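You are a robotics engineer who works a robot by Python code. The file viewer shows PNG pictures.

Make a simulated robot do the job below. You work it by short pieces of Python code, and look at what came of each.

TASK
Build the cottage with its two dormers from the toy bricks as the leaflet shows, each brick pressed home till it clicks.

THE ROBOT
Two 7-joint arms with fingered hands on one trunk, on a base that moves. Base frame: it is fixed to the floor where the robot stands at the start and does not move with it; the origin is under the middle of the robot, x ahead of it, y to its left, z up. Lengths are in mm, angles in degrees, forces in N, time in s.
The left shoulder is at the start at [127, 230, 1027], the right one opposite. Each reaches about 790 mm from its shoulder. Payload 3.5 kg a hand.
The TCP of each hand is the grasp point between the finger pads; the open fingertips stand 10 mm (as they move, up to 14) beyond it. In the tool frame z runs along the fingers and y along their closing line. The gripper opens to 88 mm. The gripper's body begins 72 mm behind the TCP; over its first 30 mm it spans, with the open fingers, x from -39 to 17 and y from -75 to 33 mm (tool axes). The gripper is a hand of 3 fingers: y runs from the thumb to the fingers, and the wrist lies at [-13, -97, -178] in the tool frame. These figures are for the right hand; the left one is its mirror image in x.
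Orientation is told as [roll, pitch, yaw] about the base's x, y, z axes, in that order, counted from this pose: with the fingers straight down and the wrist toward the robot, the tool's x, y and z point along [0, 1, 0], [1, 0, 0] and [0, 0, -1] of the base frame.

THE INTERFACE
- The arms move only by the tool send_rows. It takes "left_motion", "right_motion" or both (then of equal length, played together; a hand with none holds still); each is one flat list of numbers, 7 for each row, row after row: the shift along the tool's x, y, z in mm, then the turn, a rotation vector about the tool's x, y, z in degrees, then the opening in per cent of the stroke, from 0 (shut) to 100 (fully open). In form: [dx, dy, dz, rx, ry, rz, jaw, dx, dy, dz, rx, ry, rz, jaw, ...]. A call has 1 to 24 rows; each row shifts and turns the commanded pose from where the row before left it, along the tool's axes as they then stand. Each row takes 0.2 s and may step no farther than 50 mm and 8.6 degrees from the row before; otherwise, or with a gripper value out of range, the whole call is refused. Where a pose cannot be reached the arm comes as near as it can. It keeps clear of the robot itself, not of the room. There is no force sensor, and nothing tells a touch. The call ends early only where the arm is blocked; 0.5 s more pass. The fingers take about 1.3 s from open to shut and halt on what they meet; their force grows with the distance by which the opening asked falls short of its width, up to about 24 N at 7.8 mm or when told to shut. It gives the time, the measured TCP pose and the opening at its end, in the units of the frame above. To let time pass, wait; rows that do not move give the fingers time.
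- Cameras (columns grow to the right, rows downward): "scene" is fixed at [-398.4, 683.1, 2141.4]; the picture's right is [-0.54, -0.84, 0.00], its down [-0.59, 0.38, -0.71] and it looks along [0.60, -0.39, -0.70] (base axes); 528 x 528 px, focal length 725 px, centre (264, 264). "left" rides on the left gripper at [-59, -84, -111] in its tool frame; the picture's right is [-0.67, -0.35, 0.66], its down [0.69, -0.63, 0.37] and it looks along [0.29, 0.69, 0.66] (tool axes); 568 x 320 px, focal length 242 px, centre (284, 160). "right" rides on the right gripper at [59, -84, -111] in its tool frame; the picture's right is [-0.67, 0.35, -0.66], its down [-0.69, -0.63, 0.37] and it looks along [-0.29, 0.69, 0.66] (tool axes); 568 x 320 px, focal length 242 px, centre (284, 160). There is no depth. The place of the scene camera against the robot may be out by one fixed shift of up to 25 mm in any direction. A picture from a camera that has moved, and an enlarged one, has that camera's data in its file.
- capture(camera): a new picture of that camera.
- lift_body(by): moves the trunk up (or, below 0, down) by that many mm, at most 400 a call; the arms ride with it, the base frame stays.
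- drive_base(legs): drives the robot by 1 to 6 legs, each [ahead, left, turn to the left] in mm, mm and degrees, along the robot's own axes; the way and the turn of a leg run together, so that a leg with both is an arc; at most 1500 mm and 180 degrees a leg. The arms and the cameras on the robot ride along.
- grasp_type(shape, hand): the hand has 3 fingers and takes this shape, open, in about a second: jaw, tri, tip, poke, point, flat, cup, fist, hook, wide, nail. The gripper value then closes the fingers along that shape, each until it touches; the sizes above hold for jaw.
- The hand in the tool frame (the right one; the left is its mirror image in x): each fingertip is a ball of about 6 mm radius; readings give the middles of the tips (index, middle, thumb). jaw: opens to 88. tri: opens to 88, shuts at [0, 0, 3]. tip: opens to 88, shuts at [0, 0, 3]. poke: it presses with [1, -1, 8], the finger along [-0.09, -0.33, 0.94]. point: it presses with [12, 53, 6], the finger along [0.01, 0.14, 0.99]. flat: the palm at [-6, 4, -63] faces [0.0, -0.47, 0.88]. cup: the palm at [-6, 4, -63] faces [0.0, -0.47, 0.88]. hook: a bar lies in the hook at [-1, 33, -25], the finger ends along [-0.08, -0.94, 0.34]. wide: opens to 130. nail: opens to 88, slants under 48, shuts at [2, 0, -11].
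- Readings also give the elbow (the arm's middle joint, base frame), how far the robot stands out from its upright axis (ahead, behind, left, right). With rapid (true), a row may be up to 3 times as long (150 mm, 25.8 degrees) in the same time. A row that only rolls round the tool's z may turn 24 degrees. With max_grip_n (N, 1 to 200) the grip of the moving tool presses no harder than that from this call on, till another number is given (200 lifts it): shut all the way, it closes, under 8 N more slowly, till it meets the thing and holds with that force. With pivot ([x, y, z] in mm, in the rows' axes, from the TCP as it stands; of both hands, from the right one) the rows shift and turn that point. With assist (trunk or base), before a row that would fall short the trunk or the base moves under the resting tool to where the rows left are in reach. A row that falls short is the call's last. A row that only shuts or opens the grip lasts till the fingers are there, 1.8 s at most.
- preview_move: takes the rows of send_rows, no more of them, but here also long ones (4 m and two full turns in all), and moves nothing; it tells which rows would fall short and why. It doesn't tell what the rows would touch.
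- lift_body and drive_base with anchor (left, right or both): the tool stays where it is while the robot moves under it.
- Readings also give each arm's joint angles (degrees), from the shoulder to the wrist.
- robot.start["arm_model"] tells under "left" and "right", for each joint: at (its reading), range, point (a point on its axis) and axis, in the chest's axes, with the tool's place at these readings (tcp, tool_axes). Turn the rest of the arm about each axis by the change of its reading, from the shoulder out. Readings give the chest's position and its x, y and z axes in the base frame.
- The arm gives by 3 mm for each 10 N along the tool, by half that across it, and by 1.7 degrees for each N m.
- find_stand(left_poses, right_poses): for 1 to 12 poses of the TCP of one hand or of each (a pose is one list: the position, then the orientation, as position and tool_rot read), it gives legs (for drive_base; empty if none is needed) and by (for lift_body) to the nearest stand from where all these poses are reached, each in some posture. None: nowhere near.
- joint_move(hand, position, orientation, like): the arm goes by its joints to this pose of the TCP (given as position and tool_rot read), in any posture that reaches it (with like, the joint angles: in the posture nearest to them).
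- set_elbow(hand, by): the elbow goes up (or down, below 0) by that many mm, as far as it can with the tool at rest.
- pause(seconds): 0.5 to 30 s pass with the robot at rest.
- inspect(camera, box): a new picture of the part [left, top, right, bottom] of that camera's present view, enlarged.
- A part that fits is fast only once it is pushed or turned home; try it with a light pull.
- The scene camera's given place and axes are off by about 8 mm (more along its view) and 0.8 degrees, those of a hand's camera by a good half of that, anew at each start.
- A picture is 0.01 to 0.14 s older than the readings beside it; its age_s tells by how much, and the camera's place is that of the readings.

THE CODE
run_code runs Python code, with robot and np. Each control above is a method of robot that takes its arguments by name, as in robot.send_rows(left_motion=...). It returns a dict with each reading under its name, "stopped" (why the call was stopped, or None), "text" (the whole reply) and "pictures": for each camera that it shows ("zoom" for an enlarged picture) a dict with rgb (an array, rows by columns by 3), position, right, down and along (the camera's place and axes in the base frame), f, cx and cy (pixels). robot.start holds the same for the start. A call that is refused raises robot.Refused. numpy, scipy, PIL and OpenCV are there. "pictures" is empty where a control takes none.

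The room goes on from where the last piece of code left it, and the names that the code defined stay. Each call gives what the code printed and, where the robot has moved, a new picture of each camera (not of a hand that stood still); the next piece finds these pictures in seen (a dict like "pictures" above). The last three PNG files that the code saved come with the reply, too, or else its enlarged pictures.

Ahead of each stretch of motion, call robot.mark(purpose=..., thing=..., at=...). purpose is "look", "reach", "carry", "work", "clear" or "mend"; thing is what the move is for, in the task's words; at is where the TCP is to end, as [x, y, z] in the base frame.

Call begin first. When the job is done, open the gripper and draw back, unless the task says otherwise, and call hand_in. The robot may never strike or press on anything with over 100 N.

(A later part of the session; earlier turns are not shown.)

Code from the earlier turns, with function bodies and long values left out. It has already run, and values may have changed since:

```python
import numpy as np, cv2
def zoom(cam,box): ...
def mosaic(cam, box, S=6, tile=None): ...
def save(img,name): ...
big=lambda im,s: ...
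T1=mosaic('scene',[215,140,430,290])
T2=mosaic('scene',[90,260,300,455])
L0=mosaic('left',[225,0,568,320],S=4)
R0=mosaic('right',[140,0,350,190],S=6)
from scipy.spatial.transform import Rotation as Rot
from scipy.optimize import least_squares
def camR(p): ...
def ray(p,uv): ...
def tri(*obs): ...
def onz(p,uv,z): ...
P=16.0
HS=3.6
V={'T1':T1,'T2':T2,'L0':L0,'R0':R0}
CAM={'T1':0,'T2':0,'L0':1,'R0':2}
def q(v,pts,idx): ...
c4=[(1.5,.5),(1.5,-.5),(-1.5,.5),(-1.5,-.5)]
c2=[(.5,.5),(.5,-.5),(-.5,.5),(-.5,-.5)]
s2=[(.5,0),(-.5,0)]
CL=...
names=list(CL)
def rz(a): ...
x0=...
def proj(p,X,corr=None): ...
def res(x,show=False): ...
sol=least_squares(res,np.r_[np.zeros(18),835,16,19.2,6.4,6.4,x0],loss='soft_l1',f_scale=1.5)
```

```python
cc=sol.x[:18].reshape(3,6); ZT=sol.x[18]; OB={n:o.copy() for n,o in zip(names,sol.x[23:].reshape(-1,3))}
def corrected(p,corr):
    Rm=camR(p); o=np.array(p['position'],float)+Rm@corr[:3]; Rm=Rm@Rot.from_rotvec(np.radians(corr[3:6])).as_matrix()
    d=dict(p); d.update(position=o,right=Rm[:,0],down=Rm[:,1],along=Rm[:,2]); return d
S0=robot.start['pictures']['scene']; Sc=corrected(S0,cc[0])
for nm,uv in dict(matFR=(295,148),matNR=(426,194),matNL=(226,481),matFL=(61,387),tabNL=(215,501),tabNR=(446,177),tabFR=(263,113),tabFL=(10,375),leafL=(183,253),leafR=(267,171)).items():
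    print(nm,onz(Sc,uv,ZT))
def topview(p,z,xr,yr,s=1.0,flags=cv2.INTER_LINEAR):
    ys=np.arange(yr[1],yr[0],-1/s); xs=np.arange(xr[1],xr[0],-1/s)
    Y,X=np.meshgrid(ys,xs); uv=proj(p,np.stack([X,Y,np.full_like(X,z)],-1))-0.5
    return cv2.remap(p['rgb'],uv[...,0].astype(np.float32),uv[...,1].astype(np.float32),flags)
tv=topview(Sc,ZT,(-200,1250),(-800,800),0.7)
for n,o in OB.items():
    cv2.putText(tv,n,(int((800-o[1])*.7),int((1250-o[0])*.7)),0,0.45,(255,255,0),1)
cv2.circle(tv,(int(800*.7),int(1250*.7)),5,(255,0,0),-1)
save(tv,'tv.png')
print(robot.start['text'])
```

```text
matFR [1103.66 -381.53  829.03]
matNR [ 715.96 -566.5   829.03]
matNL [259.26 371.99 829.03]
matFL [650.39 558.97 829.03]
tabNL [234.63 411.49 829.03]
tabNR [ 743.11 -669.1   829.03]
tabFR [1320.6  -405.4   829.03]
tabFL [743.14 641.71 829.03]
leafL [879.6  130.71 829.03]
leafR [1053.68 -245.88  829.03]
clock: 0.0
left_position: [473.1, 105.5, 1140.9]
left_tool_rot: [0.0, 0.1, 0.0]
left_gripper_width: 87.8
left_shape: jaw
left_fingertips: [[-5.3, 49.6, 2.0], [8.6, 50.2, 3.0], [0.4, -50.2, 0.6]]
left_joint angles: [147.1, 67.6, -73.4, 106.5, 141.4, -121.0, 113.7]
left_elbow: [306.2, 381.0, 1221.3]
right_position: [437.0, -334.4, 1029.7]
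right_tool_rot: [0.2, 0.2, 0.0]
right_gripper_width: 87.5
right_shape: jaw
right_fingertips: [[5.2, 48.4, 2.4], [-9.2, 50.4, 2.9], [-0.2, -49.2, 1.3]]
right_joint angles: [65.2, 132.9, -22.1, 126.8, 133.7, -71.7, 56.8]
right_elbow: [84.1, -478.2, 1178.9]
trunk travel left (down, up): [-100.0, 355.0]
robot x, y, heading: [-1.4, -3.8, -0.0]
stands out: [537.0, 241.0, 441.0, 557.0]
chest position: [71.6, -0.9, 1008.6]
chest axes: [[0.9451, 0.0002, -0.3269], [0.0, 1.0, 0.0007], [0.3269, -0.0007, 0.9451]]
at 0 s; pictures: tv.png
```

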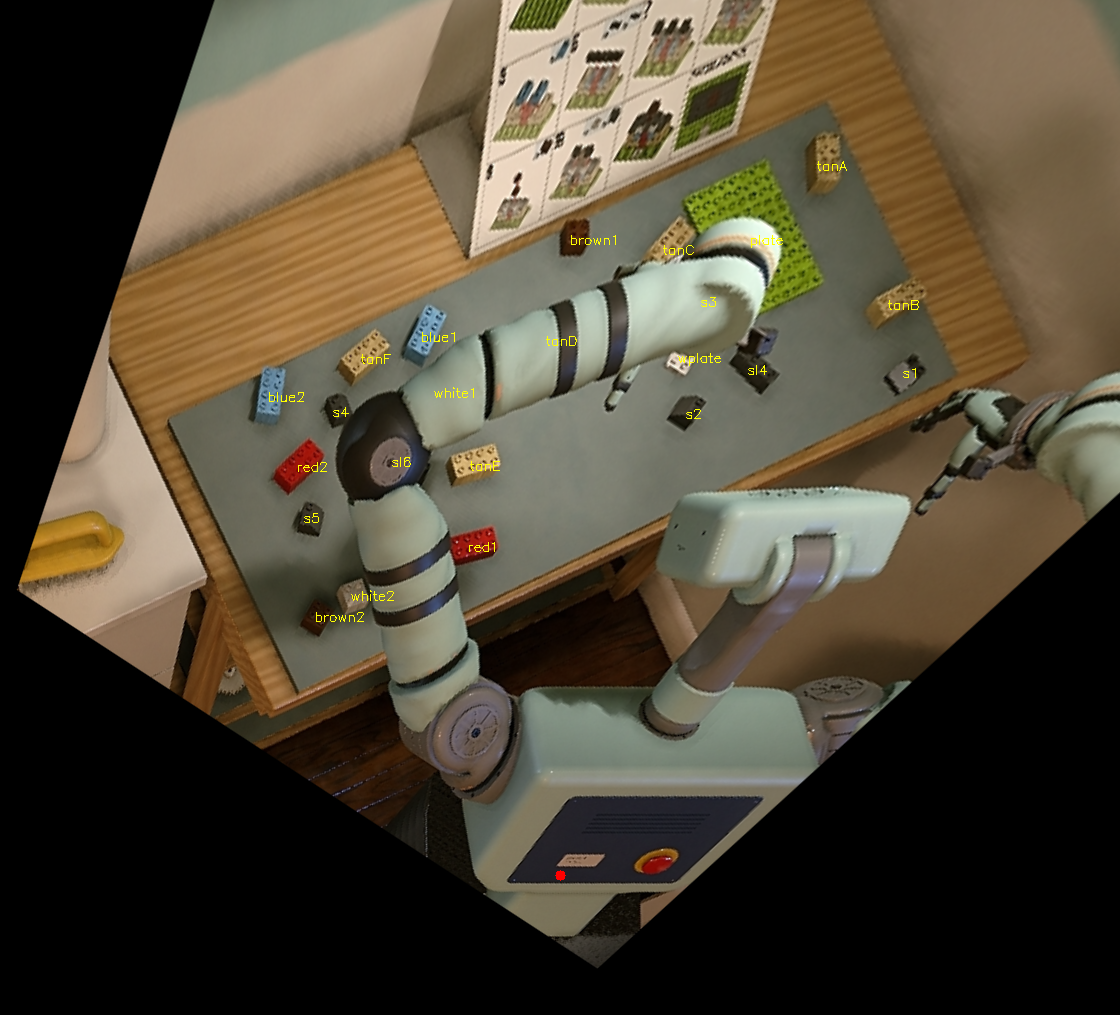

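```python
TH=25.5
def uv_(p): return rz(-TH)[:2,:2]@np.array(p[:2])
def xy_(u,v): return rz(TH)[:2,:2]@np.array([u,v])
for n,o in OB.items(): print(n,uv_(o).round(0),round(o[2]-TH,1))
for lp,rp in [([[677,418,840,0,0,-8]],None),(None,[[1005,-366,840,0,0,2]]),([[677,418,840,0,0,-8],[362,350,840,0,0,-32]],[[1005,-366,840,0,0,2],[900,-14,840,0,0,0],[900,-270,850,0,0,115]])]:
    kw={}
    if lp: kw['left_poses']=lp
    if rp: kw['right_poses']=rp
    try: print(robot.find_stand(**kw)['text'])
    except Exception as e: print('err',e)
B=mosaic('scene',[240,300,528,528],S=4); save(B,'b.png')
```

```text
plate [ 696. -632.] -0.1
tanA [ 750. -763.] -23.3
tanB [ 528. -771.] -85.5
tanC [ 737. -514.] -68.8
tanD [ 692. -307.] -35.5
tanE [ 578. -132.] -99.5
tanF [782. -57.] -74.6
red1 [475. -79.] -101.1
red2 [683.  92.] -72.5
blue1 [ 773. -149.] -51.2
blue2 [791.  86.] -33.7
brown1 [ 807. -400.] -114.7
brown2 [478. 160.] -57.4
white1 [ 693. -130.] -35.7
white2 [483. 102.] -96.1
wplate [ 589. -466.] -53.6
s1 [ 431. -747.] 12.2
s2 [ 511. -442.] -58.1
s3 [ 647. -531.] -71.5
s4 [732.  11.] -5.0
s5 [613. 113.] -37.7
sl4 [ 530. -549.] 20.1
sl6 [631. -35.] 42.9
legs: []
by: -100.0
legs: [[300.0, -150.0, 0.0], [0.0, 0.0, 15.0]]
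by: 0.0
legs: [[300.0, -150.0, 0.0], [0.0, 0.0, 15.0]]
by: 0.0
at 0 s; pictures: scene, b.png
```

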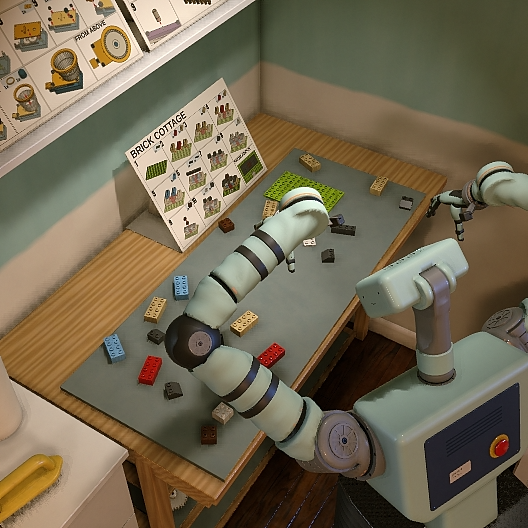

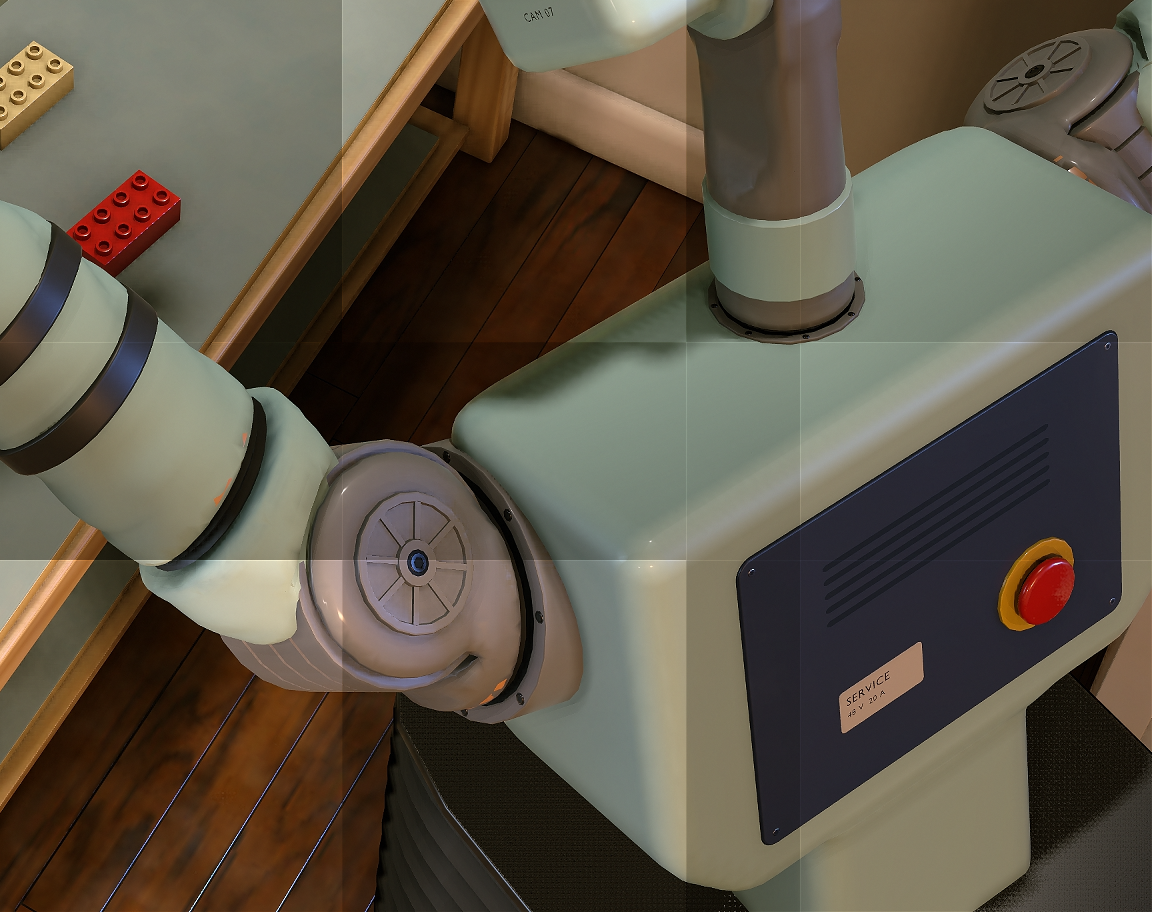

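```python
Bc=corrected(B,cc[0])
for nm,uv,z in [('leg',(490,162),0),('wall',(700,203),0),('wall',(520,120),0),('wall2',(1092,692),0)]:
    print(nm,uv_(onz(Bc,uv,z)))
for z in (200,300,400,500): print(z,[onz(Bc,p,z)[:2] for p in [(395,700),(445,810),(530,910),(1075,678),(1150,750)]])
AM=robot.start['arm_model']
def fk(hand,qq):
    m=AM[hand]; Rm=np.eye(3); t=np.zeros(3); pts=[]
    for i in range(7):
        a=np.array(m['axis'][i]); a=a/np.linalg.norm(a); p=np.array(m['point'][i])
        pts.append(Rm@p+t)
        Ri=Rot.from_rotvec(a*np.radians(qq[i]-m['at'][i])).as_matrix()
        t=Rm@(p-Ri@p)+t; Rm=Rm@Ri
    return Rm@np.array(m['tcp'])+t, Rm@np.array(m['tool_axes']).T, np.array(pts)
R0T=np.array([[0,1,0],[1,0,0],[0,0,-1.]]).T
def toolR(rpy): return Rot.from_euler('xyz',rpy,degrees=True).as_matrix()@R0T
Cp=np.array(robot.start['chest position']); Ca=np.array(robot.start['chest axes']).T
for h in ('left','right'):
    p,Rm,pts=fk(h,AM[h]['at']); print(Ca@p+Cp,(Ca@pts.T).T+Cp)
```

```text
leg [ 553.35 -897.38]
wall [ 363.78 -955.06]
wall [ 551.53 -959.46]
wall2 [-107.19 -650.46]
200 [array([405.12, -74.47]), array([316.73, -51.84]), array([225.69, -55.4 ]), array([ 144.93, -506.22]), array([  74.43, -508.53])]
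300 [array([364.29, -34.34]), array([280.47, -12.88]), array([194.13, -16.25]), array([ 117.54, -443.79]), array([  50.68, -445.97])]
400 [array([323.46,   5.79]), array([244.2 ,  26.08]), array([162.57,  22.89]), array([  90.15, -381.35]), array([  26.93, -383.41])]
500 [array([282.62,  45.92]), array([207.93,  65.04]), array([131.  ,  62.04]), array([  62.76, -318.91]), array([   3.18, -320.86])]
[ 468.98  106.99 1143.07] [[ 105.88  172.81  997.08]
 [ 127.43  229.38 1026.7 ]
 [ 178.57  281.64 1079.73]
 [ 307.6   380.14 1217.28]
 [ 340.64  303.1  1264.11]
 [ 371.54  119.76 1320.59]
 [ 404.76  119.69 1276.82]]
[ 433.41 -333.83 1031.68] [[ 105.85 -173.19  997.06]
 [ 126.52 -237.2  1001.71]
 [ 105.67 -310.03 1050.88]
 [  82.69 -478.62 1178.61]
 [ 170.65 -448.44 1202.27]
 [ 336.1  -346.66 1209.24]
 [ 369.29 -346.63 1165.38]]
at 0 s; pictures: none, as the robot has not moved
```

```python
tgt=xy_(110,-300); th=np.radians(TH)
leg=rz(-TH/2)[:2,:2]@tgt/(np.sin(th/2)/(th/2))
print(tgt,leg)
endR=np.r_[tgt+rz(TH)[:2,:2]@np.array([437,-334.4]),1030]
robot.mark(purpose='reach',thing='toy bricks on the table',at=[float(a) for a in endR])
r=robot.drive_base(legs=[[float(leg[0]),float(leg[1]),TH]])
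print(r['text']); last=r
```

```text
[ 228.44 -223.42] [ 174.94 -270.55]
clock: 2.8
left_position: [610.5, 71.6, 1141.3]
left_tool_rot: [0.0, 0.1, 25.2]
left_gripper_width: 87.8
left_shape: jaw
left_fingertips: [[-5.3, 49.6, 2.0], [8.6, 50.2, 3.0], [0.4, -50.2, 0.6]]
left_joint angles: [147.2, 67.5, -73.5, 106.4, 141.6, -121.1, 113.7]
left_elbow: [348.3, 251.4, 1219.1]
right_position: [765.6, -342.1, 1029.2]
right_tool_rot: [0.2, 0.1, 25.1]
right_gripper_width: 87.6
right_shape: jaw
right_fingertips: [[5.2, 48.4, 2.4], [-9.2, 50.4, 2.9], [-0.2, -49.2, 1.3]]
right_joint angles: [65.2, 132.9, -22.0, 126.8, 133.8, -71.8, 56.7]
right_elbow: [507.1, -622.3, 1179.8]
trunk travel left (down, up): [-100.0, 355.0]
robot x, y, heading: [228.8, -225.0, 25.1]
stands out: [536.0, 241.0, 441.0, 557.0]
chest position: [293.7, -195.3, 1008.5]
chest axes: [[0.8557, 0.4012, -0.3268], [-0.4243, 0.9055, 0.0005], [0.2961, 0.1382, 0.9451]]
at 3 s; pictures: scene, right, left
```

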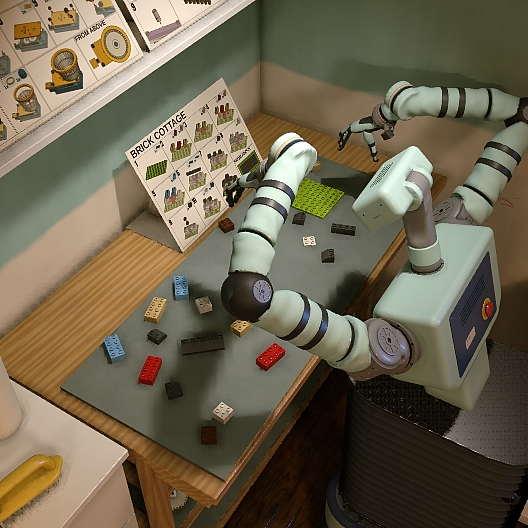

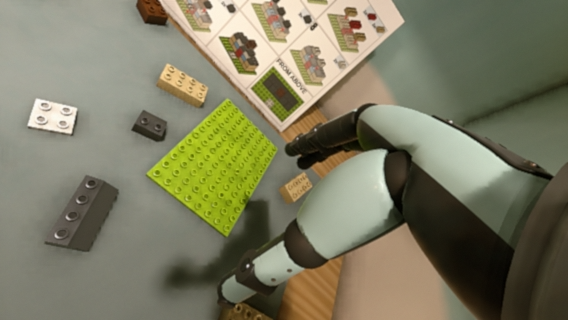

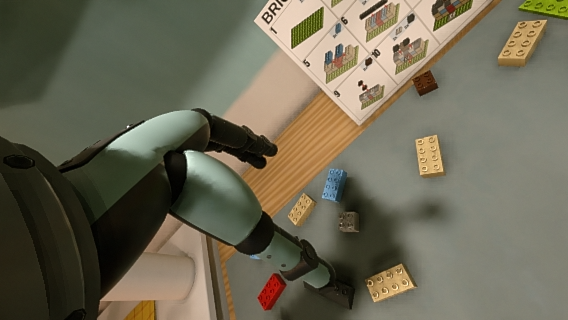

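```python
import time
def mosaic(cam,box,S=6):
    base=robot.capture(camera=cam)['pictures'][cam]
    H,W=base['rgb'].shape[:2]
    tw,th=W/S,H/S
    l,t,r_,b=[int(round(a)) for a in box]; l=max(l,0);t=max(t,0);r_=min(r_,W);b=min(b,H)
    out=np.zeros((int((b-t)*S),int((r_-l)*S),3),np.float32); wsum=np.zeros(out.shape[:2],np.float32)
    f=base['f']*S; cx=(base['cx']-l)*S; cy=(base['cy']-t)*S
    ov=4
    nx=max(1,int(np.ceil((r_-l-ov+1)/(tw-ov)))); ny=max(1,int(np.ceil((b-t-ov+1)/(th-ov))))
    for j in range(ny):
        for i in range(nx):
            x0=max(0,min(l+i*(tw-ov)-0.5,W-tw)); y0=max(0,min(t+j*(th-ov)-0.5,H-th))
            z=zoom(cam,[x0,y0,x0+tw,y0+th])
            # even out exposure
            sb=base['f']/z['f']; ox=base['cx']-sb*z['cx']; oy=base['cy']-sb*z['cy']
            crop=base['rgb'][int(max(oy,0)):int(oy+th),int(max(ox,0)):int(ox+tw)].astype(float)
            g=crop.mean()/max(z['rgb'].mean(),1)
            s=f/z['f']
            M=np.array([[s,0,cx-s*z['cx']+0.5*(s-1)],[0,s,cy-s*z['cy']+0.5*(s-1)]])
            sz=(out.shape[1],out.shape[0])
            w=cv2.warpAffine(z['rgb'].astype(np.float32)*g,M,sz,flags=cv2.INTER_CUBIC,borderMode=cv2.BORDER_REPLICATE)
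            hh,ww=z['rgb'].shape[:2]
            wt=np.minimum.outer(np.minimum(np.arange(hh),np.arange(hh)[::-1]),np.minimum(np.arange(ww),np.arange(ww)[::-1])).clip(0.01,3*S).astype(np.float32)
            m=cv2.warpAffine(wt,M,sz,flags=cv2.INTER_LINEAR)
            out+=w*m[...,None]; wsum+=m
    out=(out/np.maximum(wsum,1e-6)[...,None]).clip(0,255).astype(np.uint8)
    d=dict(base); d.update(rgb=out,f=f,cx=cx,cy=cy,cam=cam)
    return d
t0=time.time()
R1=mosaic('right',[15,0,330,260],S=5); L1=mosaic('left',[240,0,568,320],S=4)
print(time.time()-t0)
S1=mosaic('scene',[95,180,365,450],S=6)
print(time.time()-t0)
save(R1,'r1.png'); save(S1['rgb'][500:1620,0:1200],'s1.png')
```

```text
39.32832956314087
67.35376214981079
at 3 s; pictures: r1.png, s1.png
```

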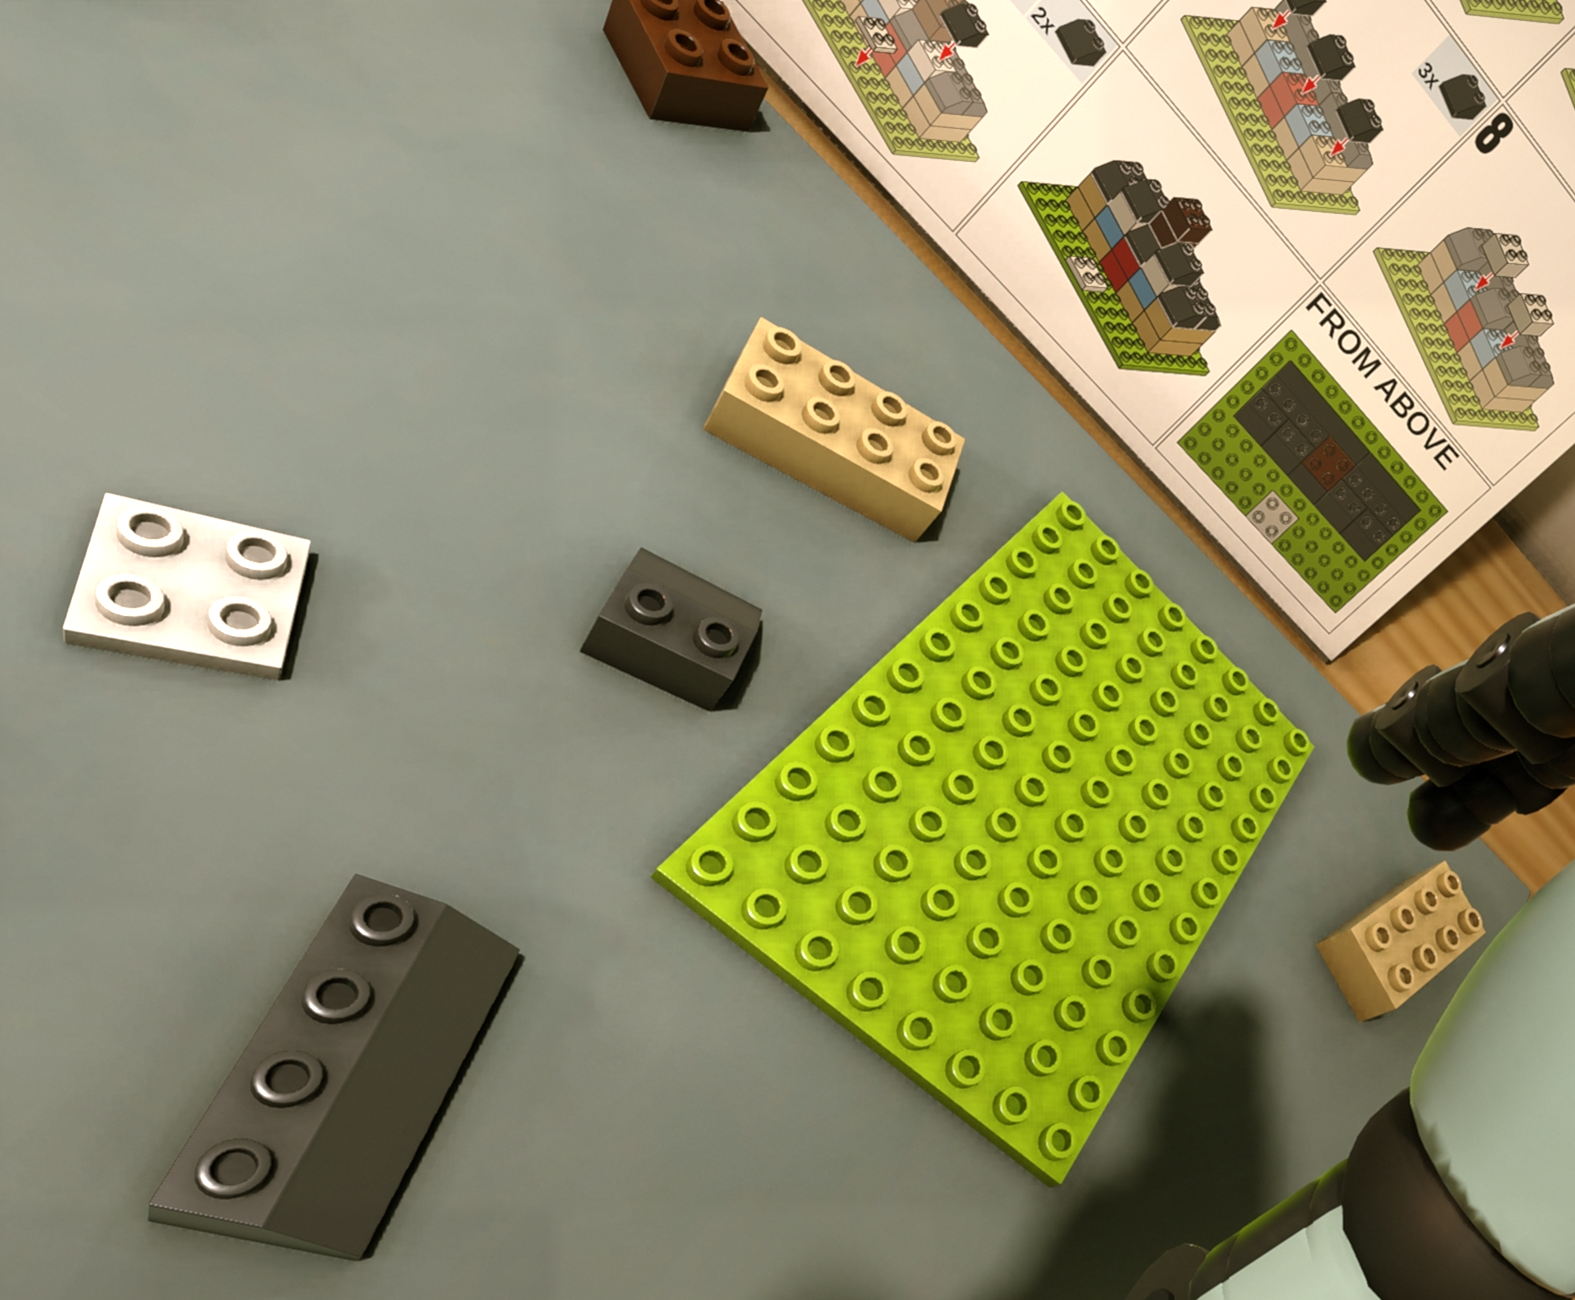

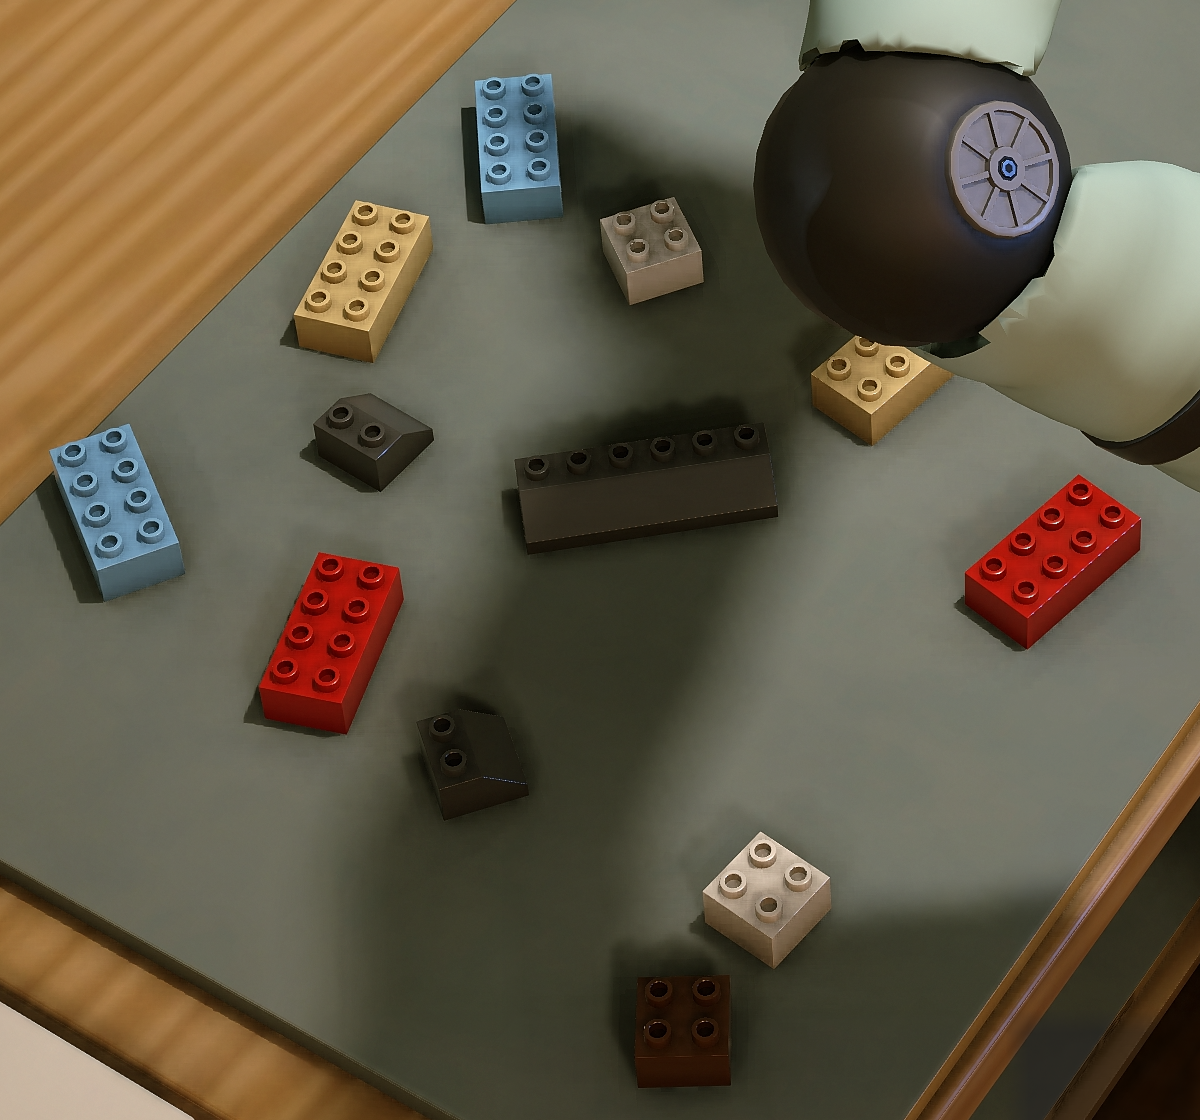

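```python
from scipy import ndimage as ndi
D=dict(P=16.0,g=0.1,HB=19.2,HP=6.4,toe=4.0,ro=4.7,ri=3.0,HS=3.6,rb=4.8,flat=0.0,HW=6.4)
KIND={'plate':(12,8,'HP',0),'wplate':(2,2,'HW',0),'sl4':(4,2,'HB',1),'sl6':(6,2,'HB',1)}
for n in names:
    if n[:3] in('tan','red','blu'): KIND[n]=(4,2,'HB',0)
    elif n[:5] in('brown','white'): KIND[n]=(2,2,'HB',0)
    elif n not in KIND: KIND[n]=(2,2,'HB',1)
def geom(kind,D):
    nx,ny,hk,sl=kind; a=nx*D['P']/2-D['g']; b=ny*D['P']/2-D['g']; h=D[hk]
    prof=[(-b,0),(b,0),(b,h),(D['flat'],h),(-b,D['toe'])] if sl else [(-b,0),(b,0),(b,h),(-b,h)]
    studs=np.array([((i-(nx-1)/2)*D['P'],(j-(ny-1)/2)*D['P'],h) for i in range(nx) for j in range(ny) if not(sl and j==0)])
    return a,prof,studs
def samples(kind,D):
    a,prof,studs=geom(kind,D); nx,ny,hk,sl=kind; pts=[];tg=[];ty=[]
    def seg(p,q_,n,t):
        p=np.array(p,float);q_=np.array(q_,float); s=(np.arange(n)+.5)/n; s=0.04+0.92*s
        pts.append(p+np.outer(s,q_-p)); tg.append(np.tile((q_-p)/np.linalg.norm(q_-p),(n,1))); ty.append(np.full(n,t))
    m=len(prof)
    for k,(y,z) in enumerate(prof):
        seg((-a,y,z),(a,y,z),nx*10,1 if k<2 else 0)
        y2,z2=prof[(k+1)%m]
        n=[ny*10,12 if hk=='HB' else 3,10,12,3][k] if sl else [ny*10,12 if hk=='HB' else 3][k%2]
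        for s in(-a,a): seg((s,y,z),(s,y2,z2),n,1 if k==0 else 0)
    an=np.arange(12)*np.pi/6+0.1; c=np.c_[np.cos(an),np.sin(an),0*an]; tt=np.c_[-np.sin(an),np.cos(an),0*an]
    for t,(rr,zz) in zip((2,3,4),((D['ro'],D['HS']),(D['ri'],D['HS']),(D['rb'],0))):
        pts.append((studs[:,None]+c*rr+[0,0,zz]).reshape(-1,3)); tg.append(np.tile(tt,(len(studs),1))); ty.append(np.full(12*len(studs),t))
    return np.vstack(pts),np.vstack(tg),np.concatenate(ty)
def hidden(X,o,kind,pose,D):
    Rm,t=pose; p=(X-t)@Rm; e=(o-t)@Rm; d=e-p; d/=np.linalg.norm(d,axis=1)[:,None]
    a,prof,studs=geom(kind,D); pl=[((1,0,0),a),((-1,0,0),a)]
    for k in range(len(prof)):
        (y,z),(y2,z2)=prof[k],prof[(k+1)%len(prof)]; n=np.array([0,z2-z,y-y2]);n=n/np.linalg.norm(n); pl.append((n,n@[0,y,z]))
    lo=np.zeros(len(p)); hi=np.full(len(p),1e4)
    for n,c in pl:
        n=np.array(n,float); den=d@n; den[np.abs(den)<1e-9]=1e-9; s=(c-0.05-p@n)/den
        lo=np.where(den<0,np.maximum(lo,s),lo); hi=np.where(den>0,np.minimum(hi,s),hi)
    hid=hi>lo
    dz=d[:,2].copy(); dz[np.abs(dz)<1e-6]=1e-6
    s0=(studs[0,2]-p[:,2])/dz; s1=(studs[0,2]+D['HS']-0.05-p[:,2])/dz
    l=np.maximum(np.minimum(s0,s1),0); h=np.maximum(s0,s1); ok=np.where((h>l)&~hid)[0]
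    if len(ok):
        w=studs[None,:,:2]-p[ok,None,:2]; dd=d[ok,:2]; s=((w*dd[:,None]).sum(-1)/((dd**2).sum(-1)[:,None]+1e-9)).clip(l[ok,None],h[ok,None])
        dist=np.linalg.norm(w-s[...,None]*dd[:,None],axis=-1); hid[ok]|=(dist<D['rb']-0.1).any(1)
    return hid
def prep(p):
    if 'G' not in p:
        im=np.sqrt(p['rgb'].astype(np.float32)+4)*16
        im=cv2.GaussianBlur(im,(0,0),1.2); p['G']=(cv2.Sobel(im,cv2.CV_32F,1,0,ksize=3)/8,cv2.Sobel(im,cv2.CV_32F,0,1,ksize=3)/8)
    return p['G']
def grad_at(p,uv,nrm):
    gx,gy=prep(p); sh=uv.shape[:-1]; u=(uv[...,0]-.5).astype(np.float32).reshape(sh[0],-1); v=(uv[...,1]-.5).astype(np.float32).reshape(sh[0],-1)
    a=cv2.remap(gx,u,v,cv2.INTER_LINEAR).reshape(sh+(3,)); b=cv2.remap(gy,u,v,cv2.INTER_LINEAR).reshape(sh+(3,))
    gn=a*nrm[...,0:1]+b*nrm[...,1:2]; gt=-a*nrm[...,1:2]+b*nrm[...,0:1]
    return np.maximum(np.linalg.norm(gn,axis=-1)-0.7*np.linalg.norm(gt,axis=-1),0)
def vis(p,name,pose,others=(),types=(0,1,2,3,4)):
    pts,tg,ty=samples(KIND[name],D); Rm,t=pose; X=pts@Rm.T+t; o=np.array(p['position'],float)
    ok=~hidden(X,o,KIND[name],pose,D)&np.isin(ty,types)&((X-o)@np.array(p['along'])>20)
    uv=proj(p,X); H,W=p['rgb'].shape[:2]; ok&=(uv[:,0]>6)&(uv[:,1]>6)&(uv[:,0]<W-6)&(uv[:,1]<H-6)
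    for n2,p2 in others:
        if n2!=name and ok.any(): i=np.where(ok)[0]; ok[i]&=~hidden(X[i],o,KIND[n2],p2,D)
    if p.get('mask') is not None:
        i=np.where(ok)[0]; ok[i]&=p['mask'][uv[i,1].astype(int),uv[i,0].astype(int)]==0
    idx=np.where(ok)[0]; tv=proj(p,X[idx]+tg[idx]@Rm.T*0.2)-uv[idx]; tv/=np.linalg.norm(tv,axis=1)[:,None]+1e-9
    return idx,uv[idx],np.c_[-tv[:,1],tv[:,0]],ty[idx]
def search(p,uv,nrm,rng,thr=1.2):
    s=np.arange(-rng,rng+.01,0.5); m=0; tv=np.c_[nrm[:,1],-nrm[:,0]]
    for k in(-1.5,0,1.5): m=m+grad_at(p,uv[:,None]+s[None,:,None]*nrm[:,None]+k*tv[:,None],np.broadcast_to(nrm[:,None],(len(uv),len(s),2)))/3
    pk=np.zeros_like(m,bool); pk[:,1:-1]=(m[:,1:-1]>=m[:,:-2])&(m[:,1:-1]>m[:,2:])
    sc=np.where(pk,np.sqrt(m)*np.exp(-0.5*(s/(rng*0.7))**2),0); k=sc.argmax(1).clip(1,len(s)-2); i=np.arange(len(uv))
    a,b,c=m[i,k-1],m[i,k],m[i,k+1]; off=s[k]+0.5*(0.5*(a-c)/np.minimum(a-2*b+c,-1e-6)).clip(-1,1)
    w=np.where((sc.max(1)>0)&(b>thr),np.minimum(b/5,1)**.5,0)
    return uv+off[:,None]*nrm,w
def pose_xy(o,z): return (rz(o[2]),np.array([o[0],o[1],z]))
def coarse(p,name,pose,others=(),rmm=8,yaws=(0,),axis=None):
    best=None; depth=(pose[1]-p['position'])@np.array(p['along']); rng=int(rmm*p['f']/depth)
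    st=max(1,rng//20); g=np.arange(-rng,rng+1,st); sh=np.stack(np.meshgrid(g,g),-1).reshape(-1,2)
    for dy in yaws:
        ps=(rz(dy)@pose[0],pose[1]); idx,uv,nrm,ty=vis(p,name,ps,others,(0,1,3))
        if len(idx)<15: return None
        if len(idx)>400: k=np.random.RandomState(0).choice(len(idx),400,replace=False); uv=uv[k];nrm=nrm[k]
        m=grad_at(p,uv[:,None]+sh[None],np.broadcast_to(nrm[:,None],(len(uv),len(sh),2))); sc=np.minimum(m,6).mean(0)
        k=sc.argmax()
        if best is None or sc[k]>best[0]: best=(sc[k],ps,sh[k])
    sc,ps,s=best; c=ps[1]+ps[0]@[0,0,D[KIND[name][2]]*0.8]
    c2=onz(p,proj(p,c)+s,c[2]); return (ps[0],ps[1]+c2-c),sc
TW={0:1,1:0.6,2:0.5,3:0.8,4:0.4}
def matches(p,name,pose,others,rng):
    idx,uv,nrm,ty=vis(p,name,pose,others)
    if len(idx)<5: return None
    e,w=search(p,uv,nrm,rng); w=w*np.array([TW[t] for t in ty]); k=w>0
    return idx[k],e[k],nrm[k],w[k]
def fit1(p,name,pose,others=(),dof=(0,1,5),rngs=(8,5,3,2.5),prior=None):
    pts=samples(KIND[name],D)[0]; dof=list(dof); R0_,t0=pose; x=np.zeros(len(dof))
    def mk(x):
        v=np.zeros(6); v[dof]=x; return (Rot.from_rotvec(np.radians(v[3:])).as_matrix()@R0_,t0+v[:3])
    for rng in rngs:
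        m=matches(p,name,mk(x),others,rng)
        if m is None: return None
        idx,e,nrm,w=m
        def f(x):
            Rm,t=mk(x); r=((proj(p,pts[idx]@Rm.T+t)-e)*nrm).sum(1)*w
            return np.r_[r,x/(np.array(prior)[dof] if prior is not None else 100)]
        s=least_squares(f,x,loss='cauchy',f_scale=max(0.6,rng/5)); x=s.x
    r=s.fun[:len(idx)]/w
    return mk(x),dict(n=len(idx),inl=int((np.abs(r)<1.2).sum()),med=round(float(np.median(np.abs(r))),2))
def draw(p,objs,col=(255,0,255),img=None):
    im=p['rgb'].copy() if img is None else img
    for n,ps in objs:
        idx,uv,nrm,ty=vis(p,n,ps,objs,(0,1,3))
        for u in uv: cv2.circle(im,(int((u[0]-.5)*8),int((u[1]-.5)*8)),8,col,-1,cv2.LINE_AA,3)
    return im
# slope frames: local +y is the high (stud) side
for n,flip in dict(s1=0,s2=0,s3=0,s4=0,s5=0,sl4=0,sl6=0).items(): pass
OB2={n:o.copy() for n,o in OB.items()}
Sx=corrected(S1,cc[0]); Rx=corrected(R1,cc[2]); T1c=corrected(T1,cc[0])
for n in ['s1','s2','s3','s4','s5','sl4','sl6']:
    p=T1c if n=='s1' else Rx if n in('s3','sl4') else Sx; out=[]
    for fl in(0,180):
        o=OB[n].copy(); o[2]+=fl; o[:2]-=rz(o[2])[:2,1]*8
        ps,sc=coarse(p,n,pose_xy(o,ZT),rmm=6); out.append((sc,o))
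    OB2[n]=max(out,key=lambda a:a[0])[1]; print(n,[round(a[0],2) for a in out],OB2[n])
objs=[]
for n in ['plate','tanC','s3','sl4','wplate','tanA','brown1']:
    ps,sc=coarse(Rx,n,pose_xy(OB2[n],ZT),rmm=7,yaws=(-2,0,2)); ps,info=fit1(Rx,n,ps); print(n,ps[1],sc,info); objs.append((n,ps))
save(draw(Rx,objs),'o.png')
```

```text
s1 [np.float64(5.01), np.float64(5.33)] [ 706.2  -482.56  217.66]
s2 [np.float64(2.54), np.float64(5.26)] [ 655.99 -172.51  147.41]
s3 [np.float64(3.05), np.float64(4.44)] [ 817.91 -194.96  133.96]
s4 [np.float64(5.02), np.float64(3.14)] [658.31 317.7   20.5 ]
s5 [np.float64(4.02), np.float64(2.4)] [502.44 358.09 -12.18]
sl4 [np.float64(3.05), np.float64(2.54)] [ 720.1  -273.06   45.57]
sl6 [np.float64(3.47), np.float64(4.79)] [576.81 243.06 248.36]
plate [ 898.53 -270.41  829.03] 4.149332575341217 {'n': 2549, 'inl': 1493, 'med': 1.02}
tanC [ 883.81 -144.49  829.03] 5.287817456754071 {'n': 427, 'inl': 295, 'med': 0.81}
s3 [ 814.12 -193.84  829.03] 4.44436050554365 {'n': 202, 'inl': 152, 'med': 0.68}
sl4 [ 715.5  -272.86  829.03] 3.2942728300012436 {'n': 244, 'inl': 178, 'med': 0.62}
wplate [ 727.64 -166.4   829.03] 4.9192209985586395 {'n': 242, 'inl': 174, 'med': 0.81}
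tanA [1004.29 -366.42  829.03] 5.792550801174175 {'n': 421, 'inl': 336, 'med': 0.57}
brown1 [897.09 -11.42 829.03] 5.285331371022648 {'n': 207, 'inl': 160, 'med': 0.61}
at 3 s; pictures: o.png
```

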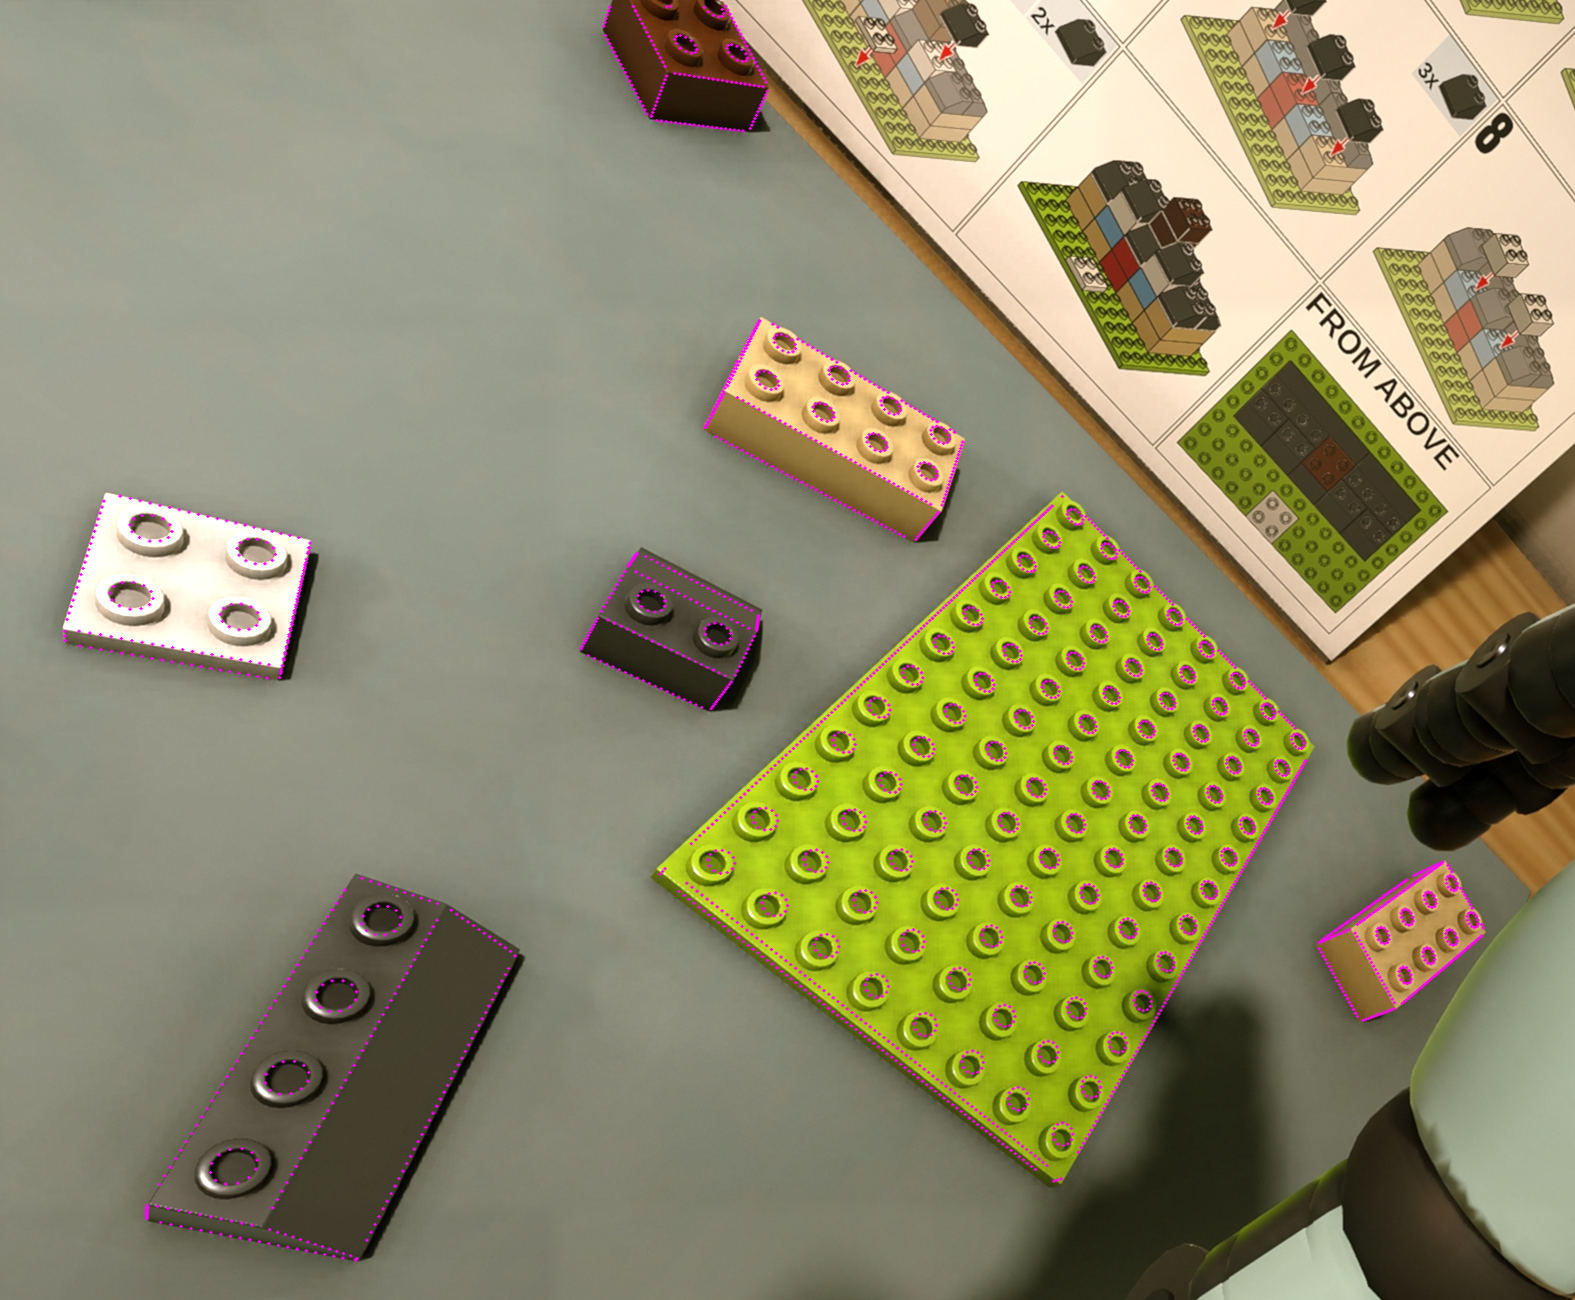

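```python
VIEWS={'T1':(T1,0),'T2':(T2,0),'S1':(S1,0),'L0':(L0,1),'L1':(L1,1),'R0':(R0,2),'R1':(R1,2)}
SEE={'T1':['plate','tanA','tanB','brown1','s1','s2','sl4'],
'T2':['blue1','blue2','tanF','tanE','red2','s4','s5','white2','brown2'],
'S1':['blue1','blue2','tanF','red1','red2','s4','s5','white2','brown2','white1','sl6','s2','s3','wplate','sl4','brown1'],
'L0':['tanC','s3','wplate','s2','brown1','tanD','blue1','white1','tanF','tanE','red1'],
'L1':['tanC','brown1','tanD','blue1','white1','tanF','tanE','red2'],
'R0':['plate','s3','wplate','s2','sl4','tanA'],
'R1':['plate','tanC','s3','sl4','wplate','tanA','brown1']}
for v,(p,c) in VIEWS.items(): prep(p)
M={}
for v,(p,c) in VIEWS.items():
    pc=corrected(p,cc[c])
    for n in SEE[v]:
        ps,sc=coarse(pc,n,pose_xy(OB2[n],ZT),rmm=7,yaws=(-2,0,2)); ps,info=fit1(pc,n,ps,dof=(0,1,2,5),prior=[20,20,3,1,1,10])
        M[v,n]=matches(pc,n,ps,(),3)
dk=['g','HB','HP','toe','ro','ri','HS','rb','flat','HW']; vn=list(VIEWS)
def unpack(x):
    c=x[:18].reshape(3,6); pv=x[18:18+6*len(vn)].reshape(-1,6); k=18+6*len(vn)
    Dn=dict(D); Dn.update(zip(dk,x[k:k+len(dk)])); k+=len(dk); return c,pv,Dn,x[k],x[k+1:].reshape(-1,3)
Dp=np.array([D[k] for k in dk])
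def bres(x):
    c,pv,Dn,zt,ob=unpack(x); r=[]; sm={k:samples(k,Dn)[0] for k in set(KIND.values())}
    pcs={v:corrected(VIEWS[v][0],c[VIEWS[v][1]]+pv[i]) for i,v in enumerate(vn)}
    for (v,n),(idx,e,nrm,w) in M.items():
        Rm,t=pose_xy(ob[names.index(n)],zt); r.append(((proj(pcs[v],sm[KIND[n]][idx]@Rm.T+t)-e)*nrm).sum(1)*w)
    return np.concatenate(r)
def bpri(x):
    c,pv,Dn,zt,ob=unpack(x); s=[[.01]*3+[.001]*3 if VIEWS[v][1]==0 else [.7]*3+[.12]*3 for v in vn]
    return np.r_[c[0]/[18,18,22,.8,.8,.8],c[1]/[3,3,3,.4,.4,.4],c[2]/[3,3,3,.4,.4,.4],(pv/s).ravel(),(np.array([Dn[k] for k in dk])-Dp)/2]*2
def rob(r,s): return np.sign(r)*s*np.sqrt(np.log1p((r/s)**2))
xb=np.r_[cc.ravel(),np.zeros(6*len(vn)),Dp,ZT,np.array([OB2[n] for n in names]).ravel()]
t0=time.time()
for it,fs in enumerate((5,1.0,0.7)):
    s=least_squares(lambda x:np.r_[rob(bres(x),fs),bpri(x)],xb,x_scale='jac',max_nfev=8); xb=s.x
    c,pv,Dn,zt,ob=unpack(xb); D.update(Dn)
    print(it,np.median(np.abs(bres(xb))),{k:round(float(Dn[k]),2) for k in dk},zt,time.time()-t0)
    for (v,n) in M:
        M[v,n]=matches(corrected(VIEWS[v][0],c[VIEWS[v][1]]+pv[vn.index(v)]),n,pose_xy(ob[names.index(n)],zt),(),3)
print(c);print(pv)
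```

```text
0 0.18692456637443305 {'g': 0.19, 'HB': 18.73, 'HP': 5.84, 'toe': 4.62, 'ro': 4.52, 'ri': 2.84, 'HS': 4.11, 'rb': 4.7, 'flat': 0.06, 'HW': 6.16} 832.5777933309148 32.7940878868103
1 0.16941721617989508 {'g': 0.21, 'HB': 18.71, 'HP': 5.86, 'toe': 5.62, 'ro': 4.54, 'ri': 2.83, 'HS': 4.18, 'rb': 4.66, 'flat': 0.03, 'HW': 6.04} 832.6164834777258 61.66131639480591
2 0.16161763572503537 {'g': 0.22, 'HB': 18.7, 'HP': 5.84, 'toe': 6.59, 'ro': 4.55, 'ri': 2.84, 'HS': 4.2, 'rb': 4.65, 'flat': 0.05, 'HW': 6.0} 832.6839965206096 94.81721234321594
[[-21.95   1.66  13.39  -0.1    0.19   0.09]
 [  2.93  -0.81  -6.83  -0.12  -0.3   -0.17]
 [  0.94   0.75   4.46  -0.36   0.6    0.27]]
[[-0.   -0.    0.    0.   -0.   -0.  ]
 [ 0.    0.    0.   -0.    0.   -0.  ]
 [ 0.   -0.   -0.    0.    0.    0.  ]
 [ 0.1  -0.07 -0.7   0.03  0.08 -0.01]
 [ 0.06  0.03  0.33 -0.04 -0.11 -0.01]
 [-0.31 -0.03 -0.43  0.01  0.07 -0.  ]
 [ 0.36  0.08  0.67 -0.04 -0.02  0.03]]
at 3 s; pictures: none, as the robot has not moved
```

```python
CC={'scene':c[0].copy(),'left':c[1].copy(),'right':c[2].copy()}; ZT=zt
POSE={n:pose_xy(ob[i],zt) for i,n in enumerate(names)}
for i,n in enumerate(names): print(n,ob[i],uv_(ob[i]),round((ob[i][2]-TH+180)%360-180,1))
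Sx=corrected(S1,CC['scene'])
for toe in np.arange(5,10.1,.5):
    D['toe']=toe; tot=[]
    for v,n in [('S1','s5'),('S1','s4'),('S1','sl6'),('L0','s2'),('T1','s1'),('L0','s3')]:
        p=corrected(VIEWS[v][0],c[VIEWS[v][1]]+pv[vn.index(v)]); idx,uv,nrm,ty=vis(p,n,POSE[n],(),(0,))
        tot.append(np.minimum(grad_at(p,uv[:,None],nrm[:,None]),6).mean())
    print(toe,np.array(tot),round(sum(tot),2))
D['toe']=7.5
im=draw(Sx,[(n,POSE[n]) for n in ['s4','s5','sl6','red2']])
save(big(im[850:1350,230:830],2),'o.png')
```

```text
plate [ 895.21 -273.75   25.32] [ 690.16 -632.48] -0.2
tanA [ 999.36 -368.66    2.47] [ 743.3  -762.99] -23.0
tanB [ 803.1  -470.48  -60.45] [ 522.32 -770.4 ] -86.0
tanC [ 881.52 -149.98  -42.78] [ 731.08 -514.88] -68.3
tanD [751.86  16.17  -9.44] [ 685.58 -309.09] -34.9
tanE [575.11 124.98 -74.14] [ 572.89 -134.78] -99.6
tanF [726.76 278.97 -49.4 ] [776.06 -61.09] -74.9
red1 [460.31 127.87 -75.55] [470.52 -82.76] -101.0
red2 [573.77 370.5  -46.48] [677.39  87.4 ] -72.0
blue1 [757.25 193.02 -25.7 ] [ 766.58 -151.79] -51.2
blue2 [673.32 410.84  -8.21] [784.6   80.95] -33.7
brown1 [894.87 -18.67 -89.71] [ 799.65 -402.1 ] -115.2
brown2 [360.68 345.04 -31.24] [474.09 156.16] -56.7
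white1 [678.46 175.6   -9.77] [ 687.97 -133.59] -35.3
white2 [390.53 294.13 -70.92] [479.11  97.35] -96.4
wplate [ 727.56 -171.25  -28.22] [ 582.96 -467.79] -53.7
s1 [ 701.78 -484.05  215.96] [ 425.02 -739.02] -169.5
s2 [ 652.35 -175.92  147.31] [ 513.07 -439.63] 121.8
s3 [ 812.78 -198.53  134.4 ] [ 648.13 -529.1 ] 108.9
s4 [655.12 311.59  21.84] [725.44  -0.8 ] -3.7
s5 [499.77 351.91 -13.08] [602.59 102.47] -38.6
sl4 [ 715.72 -276.08   44.95] [ 527.14 -557.31] 19.4
sl6 [574.02 237.77 247.83] [620.46 -32.52] -137.7
5.0 [3.28 4.7  4.38 5.06 5.27 4.47] 27.15
5.5 [3.37 5.56 5.22 5.06 5.87 4.47] 29.57
6.0 [3.4  5.63 5.3  5.06 5.93 4.47] 29.79
6.5 [3.39 5.65 5.3  5.06 5.93 4.47] 29.8
7.0 [3.29 5.65 5.29 5.06 5.93 4.47] 29.69
7.5 [3.03 5.65 5.06 5.06 5.9  4.47] 29.18
8.0 [3.07 5.42 4.08 5.06 5.82 4.47] 27.92
8.5 [3.01 4.83 3.82 4.95 5.37 4.42] 26.4
9.0 [2.89 4.54 3.83 4.75 4.85 4.27] 25.14
9.5 [2.82 4.4  3.8  4.6  4.82 4.05] 24.49
10.0 [2.8  4.31 3.78 4.48 4.85 3.65] 23.88
at 3 s; pictures: o.png
```

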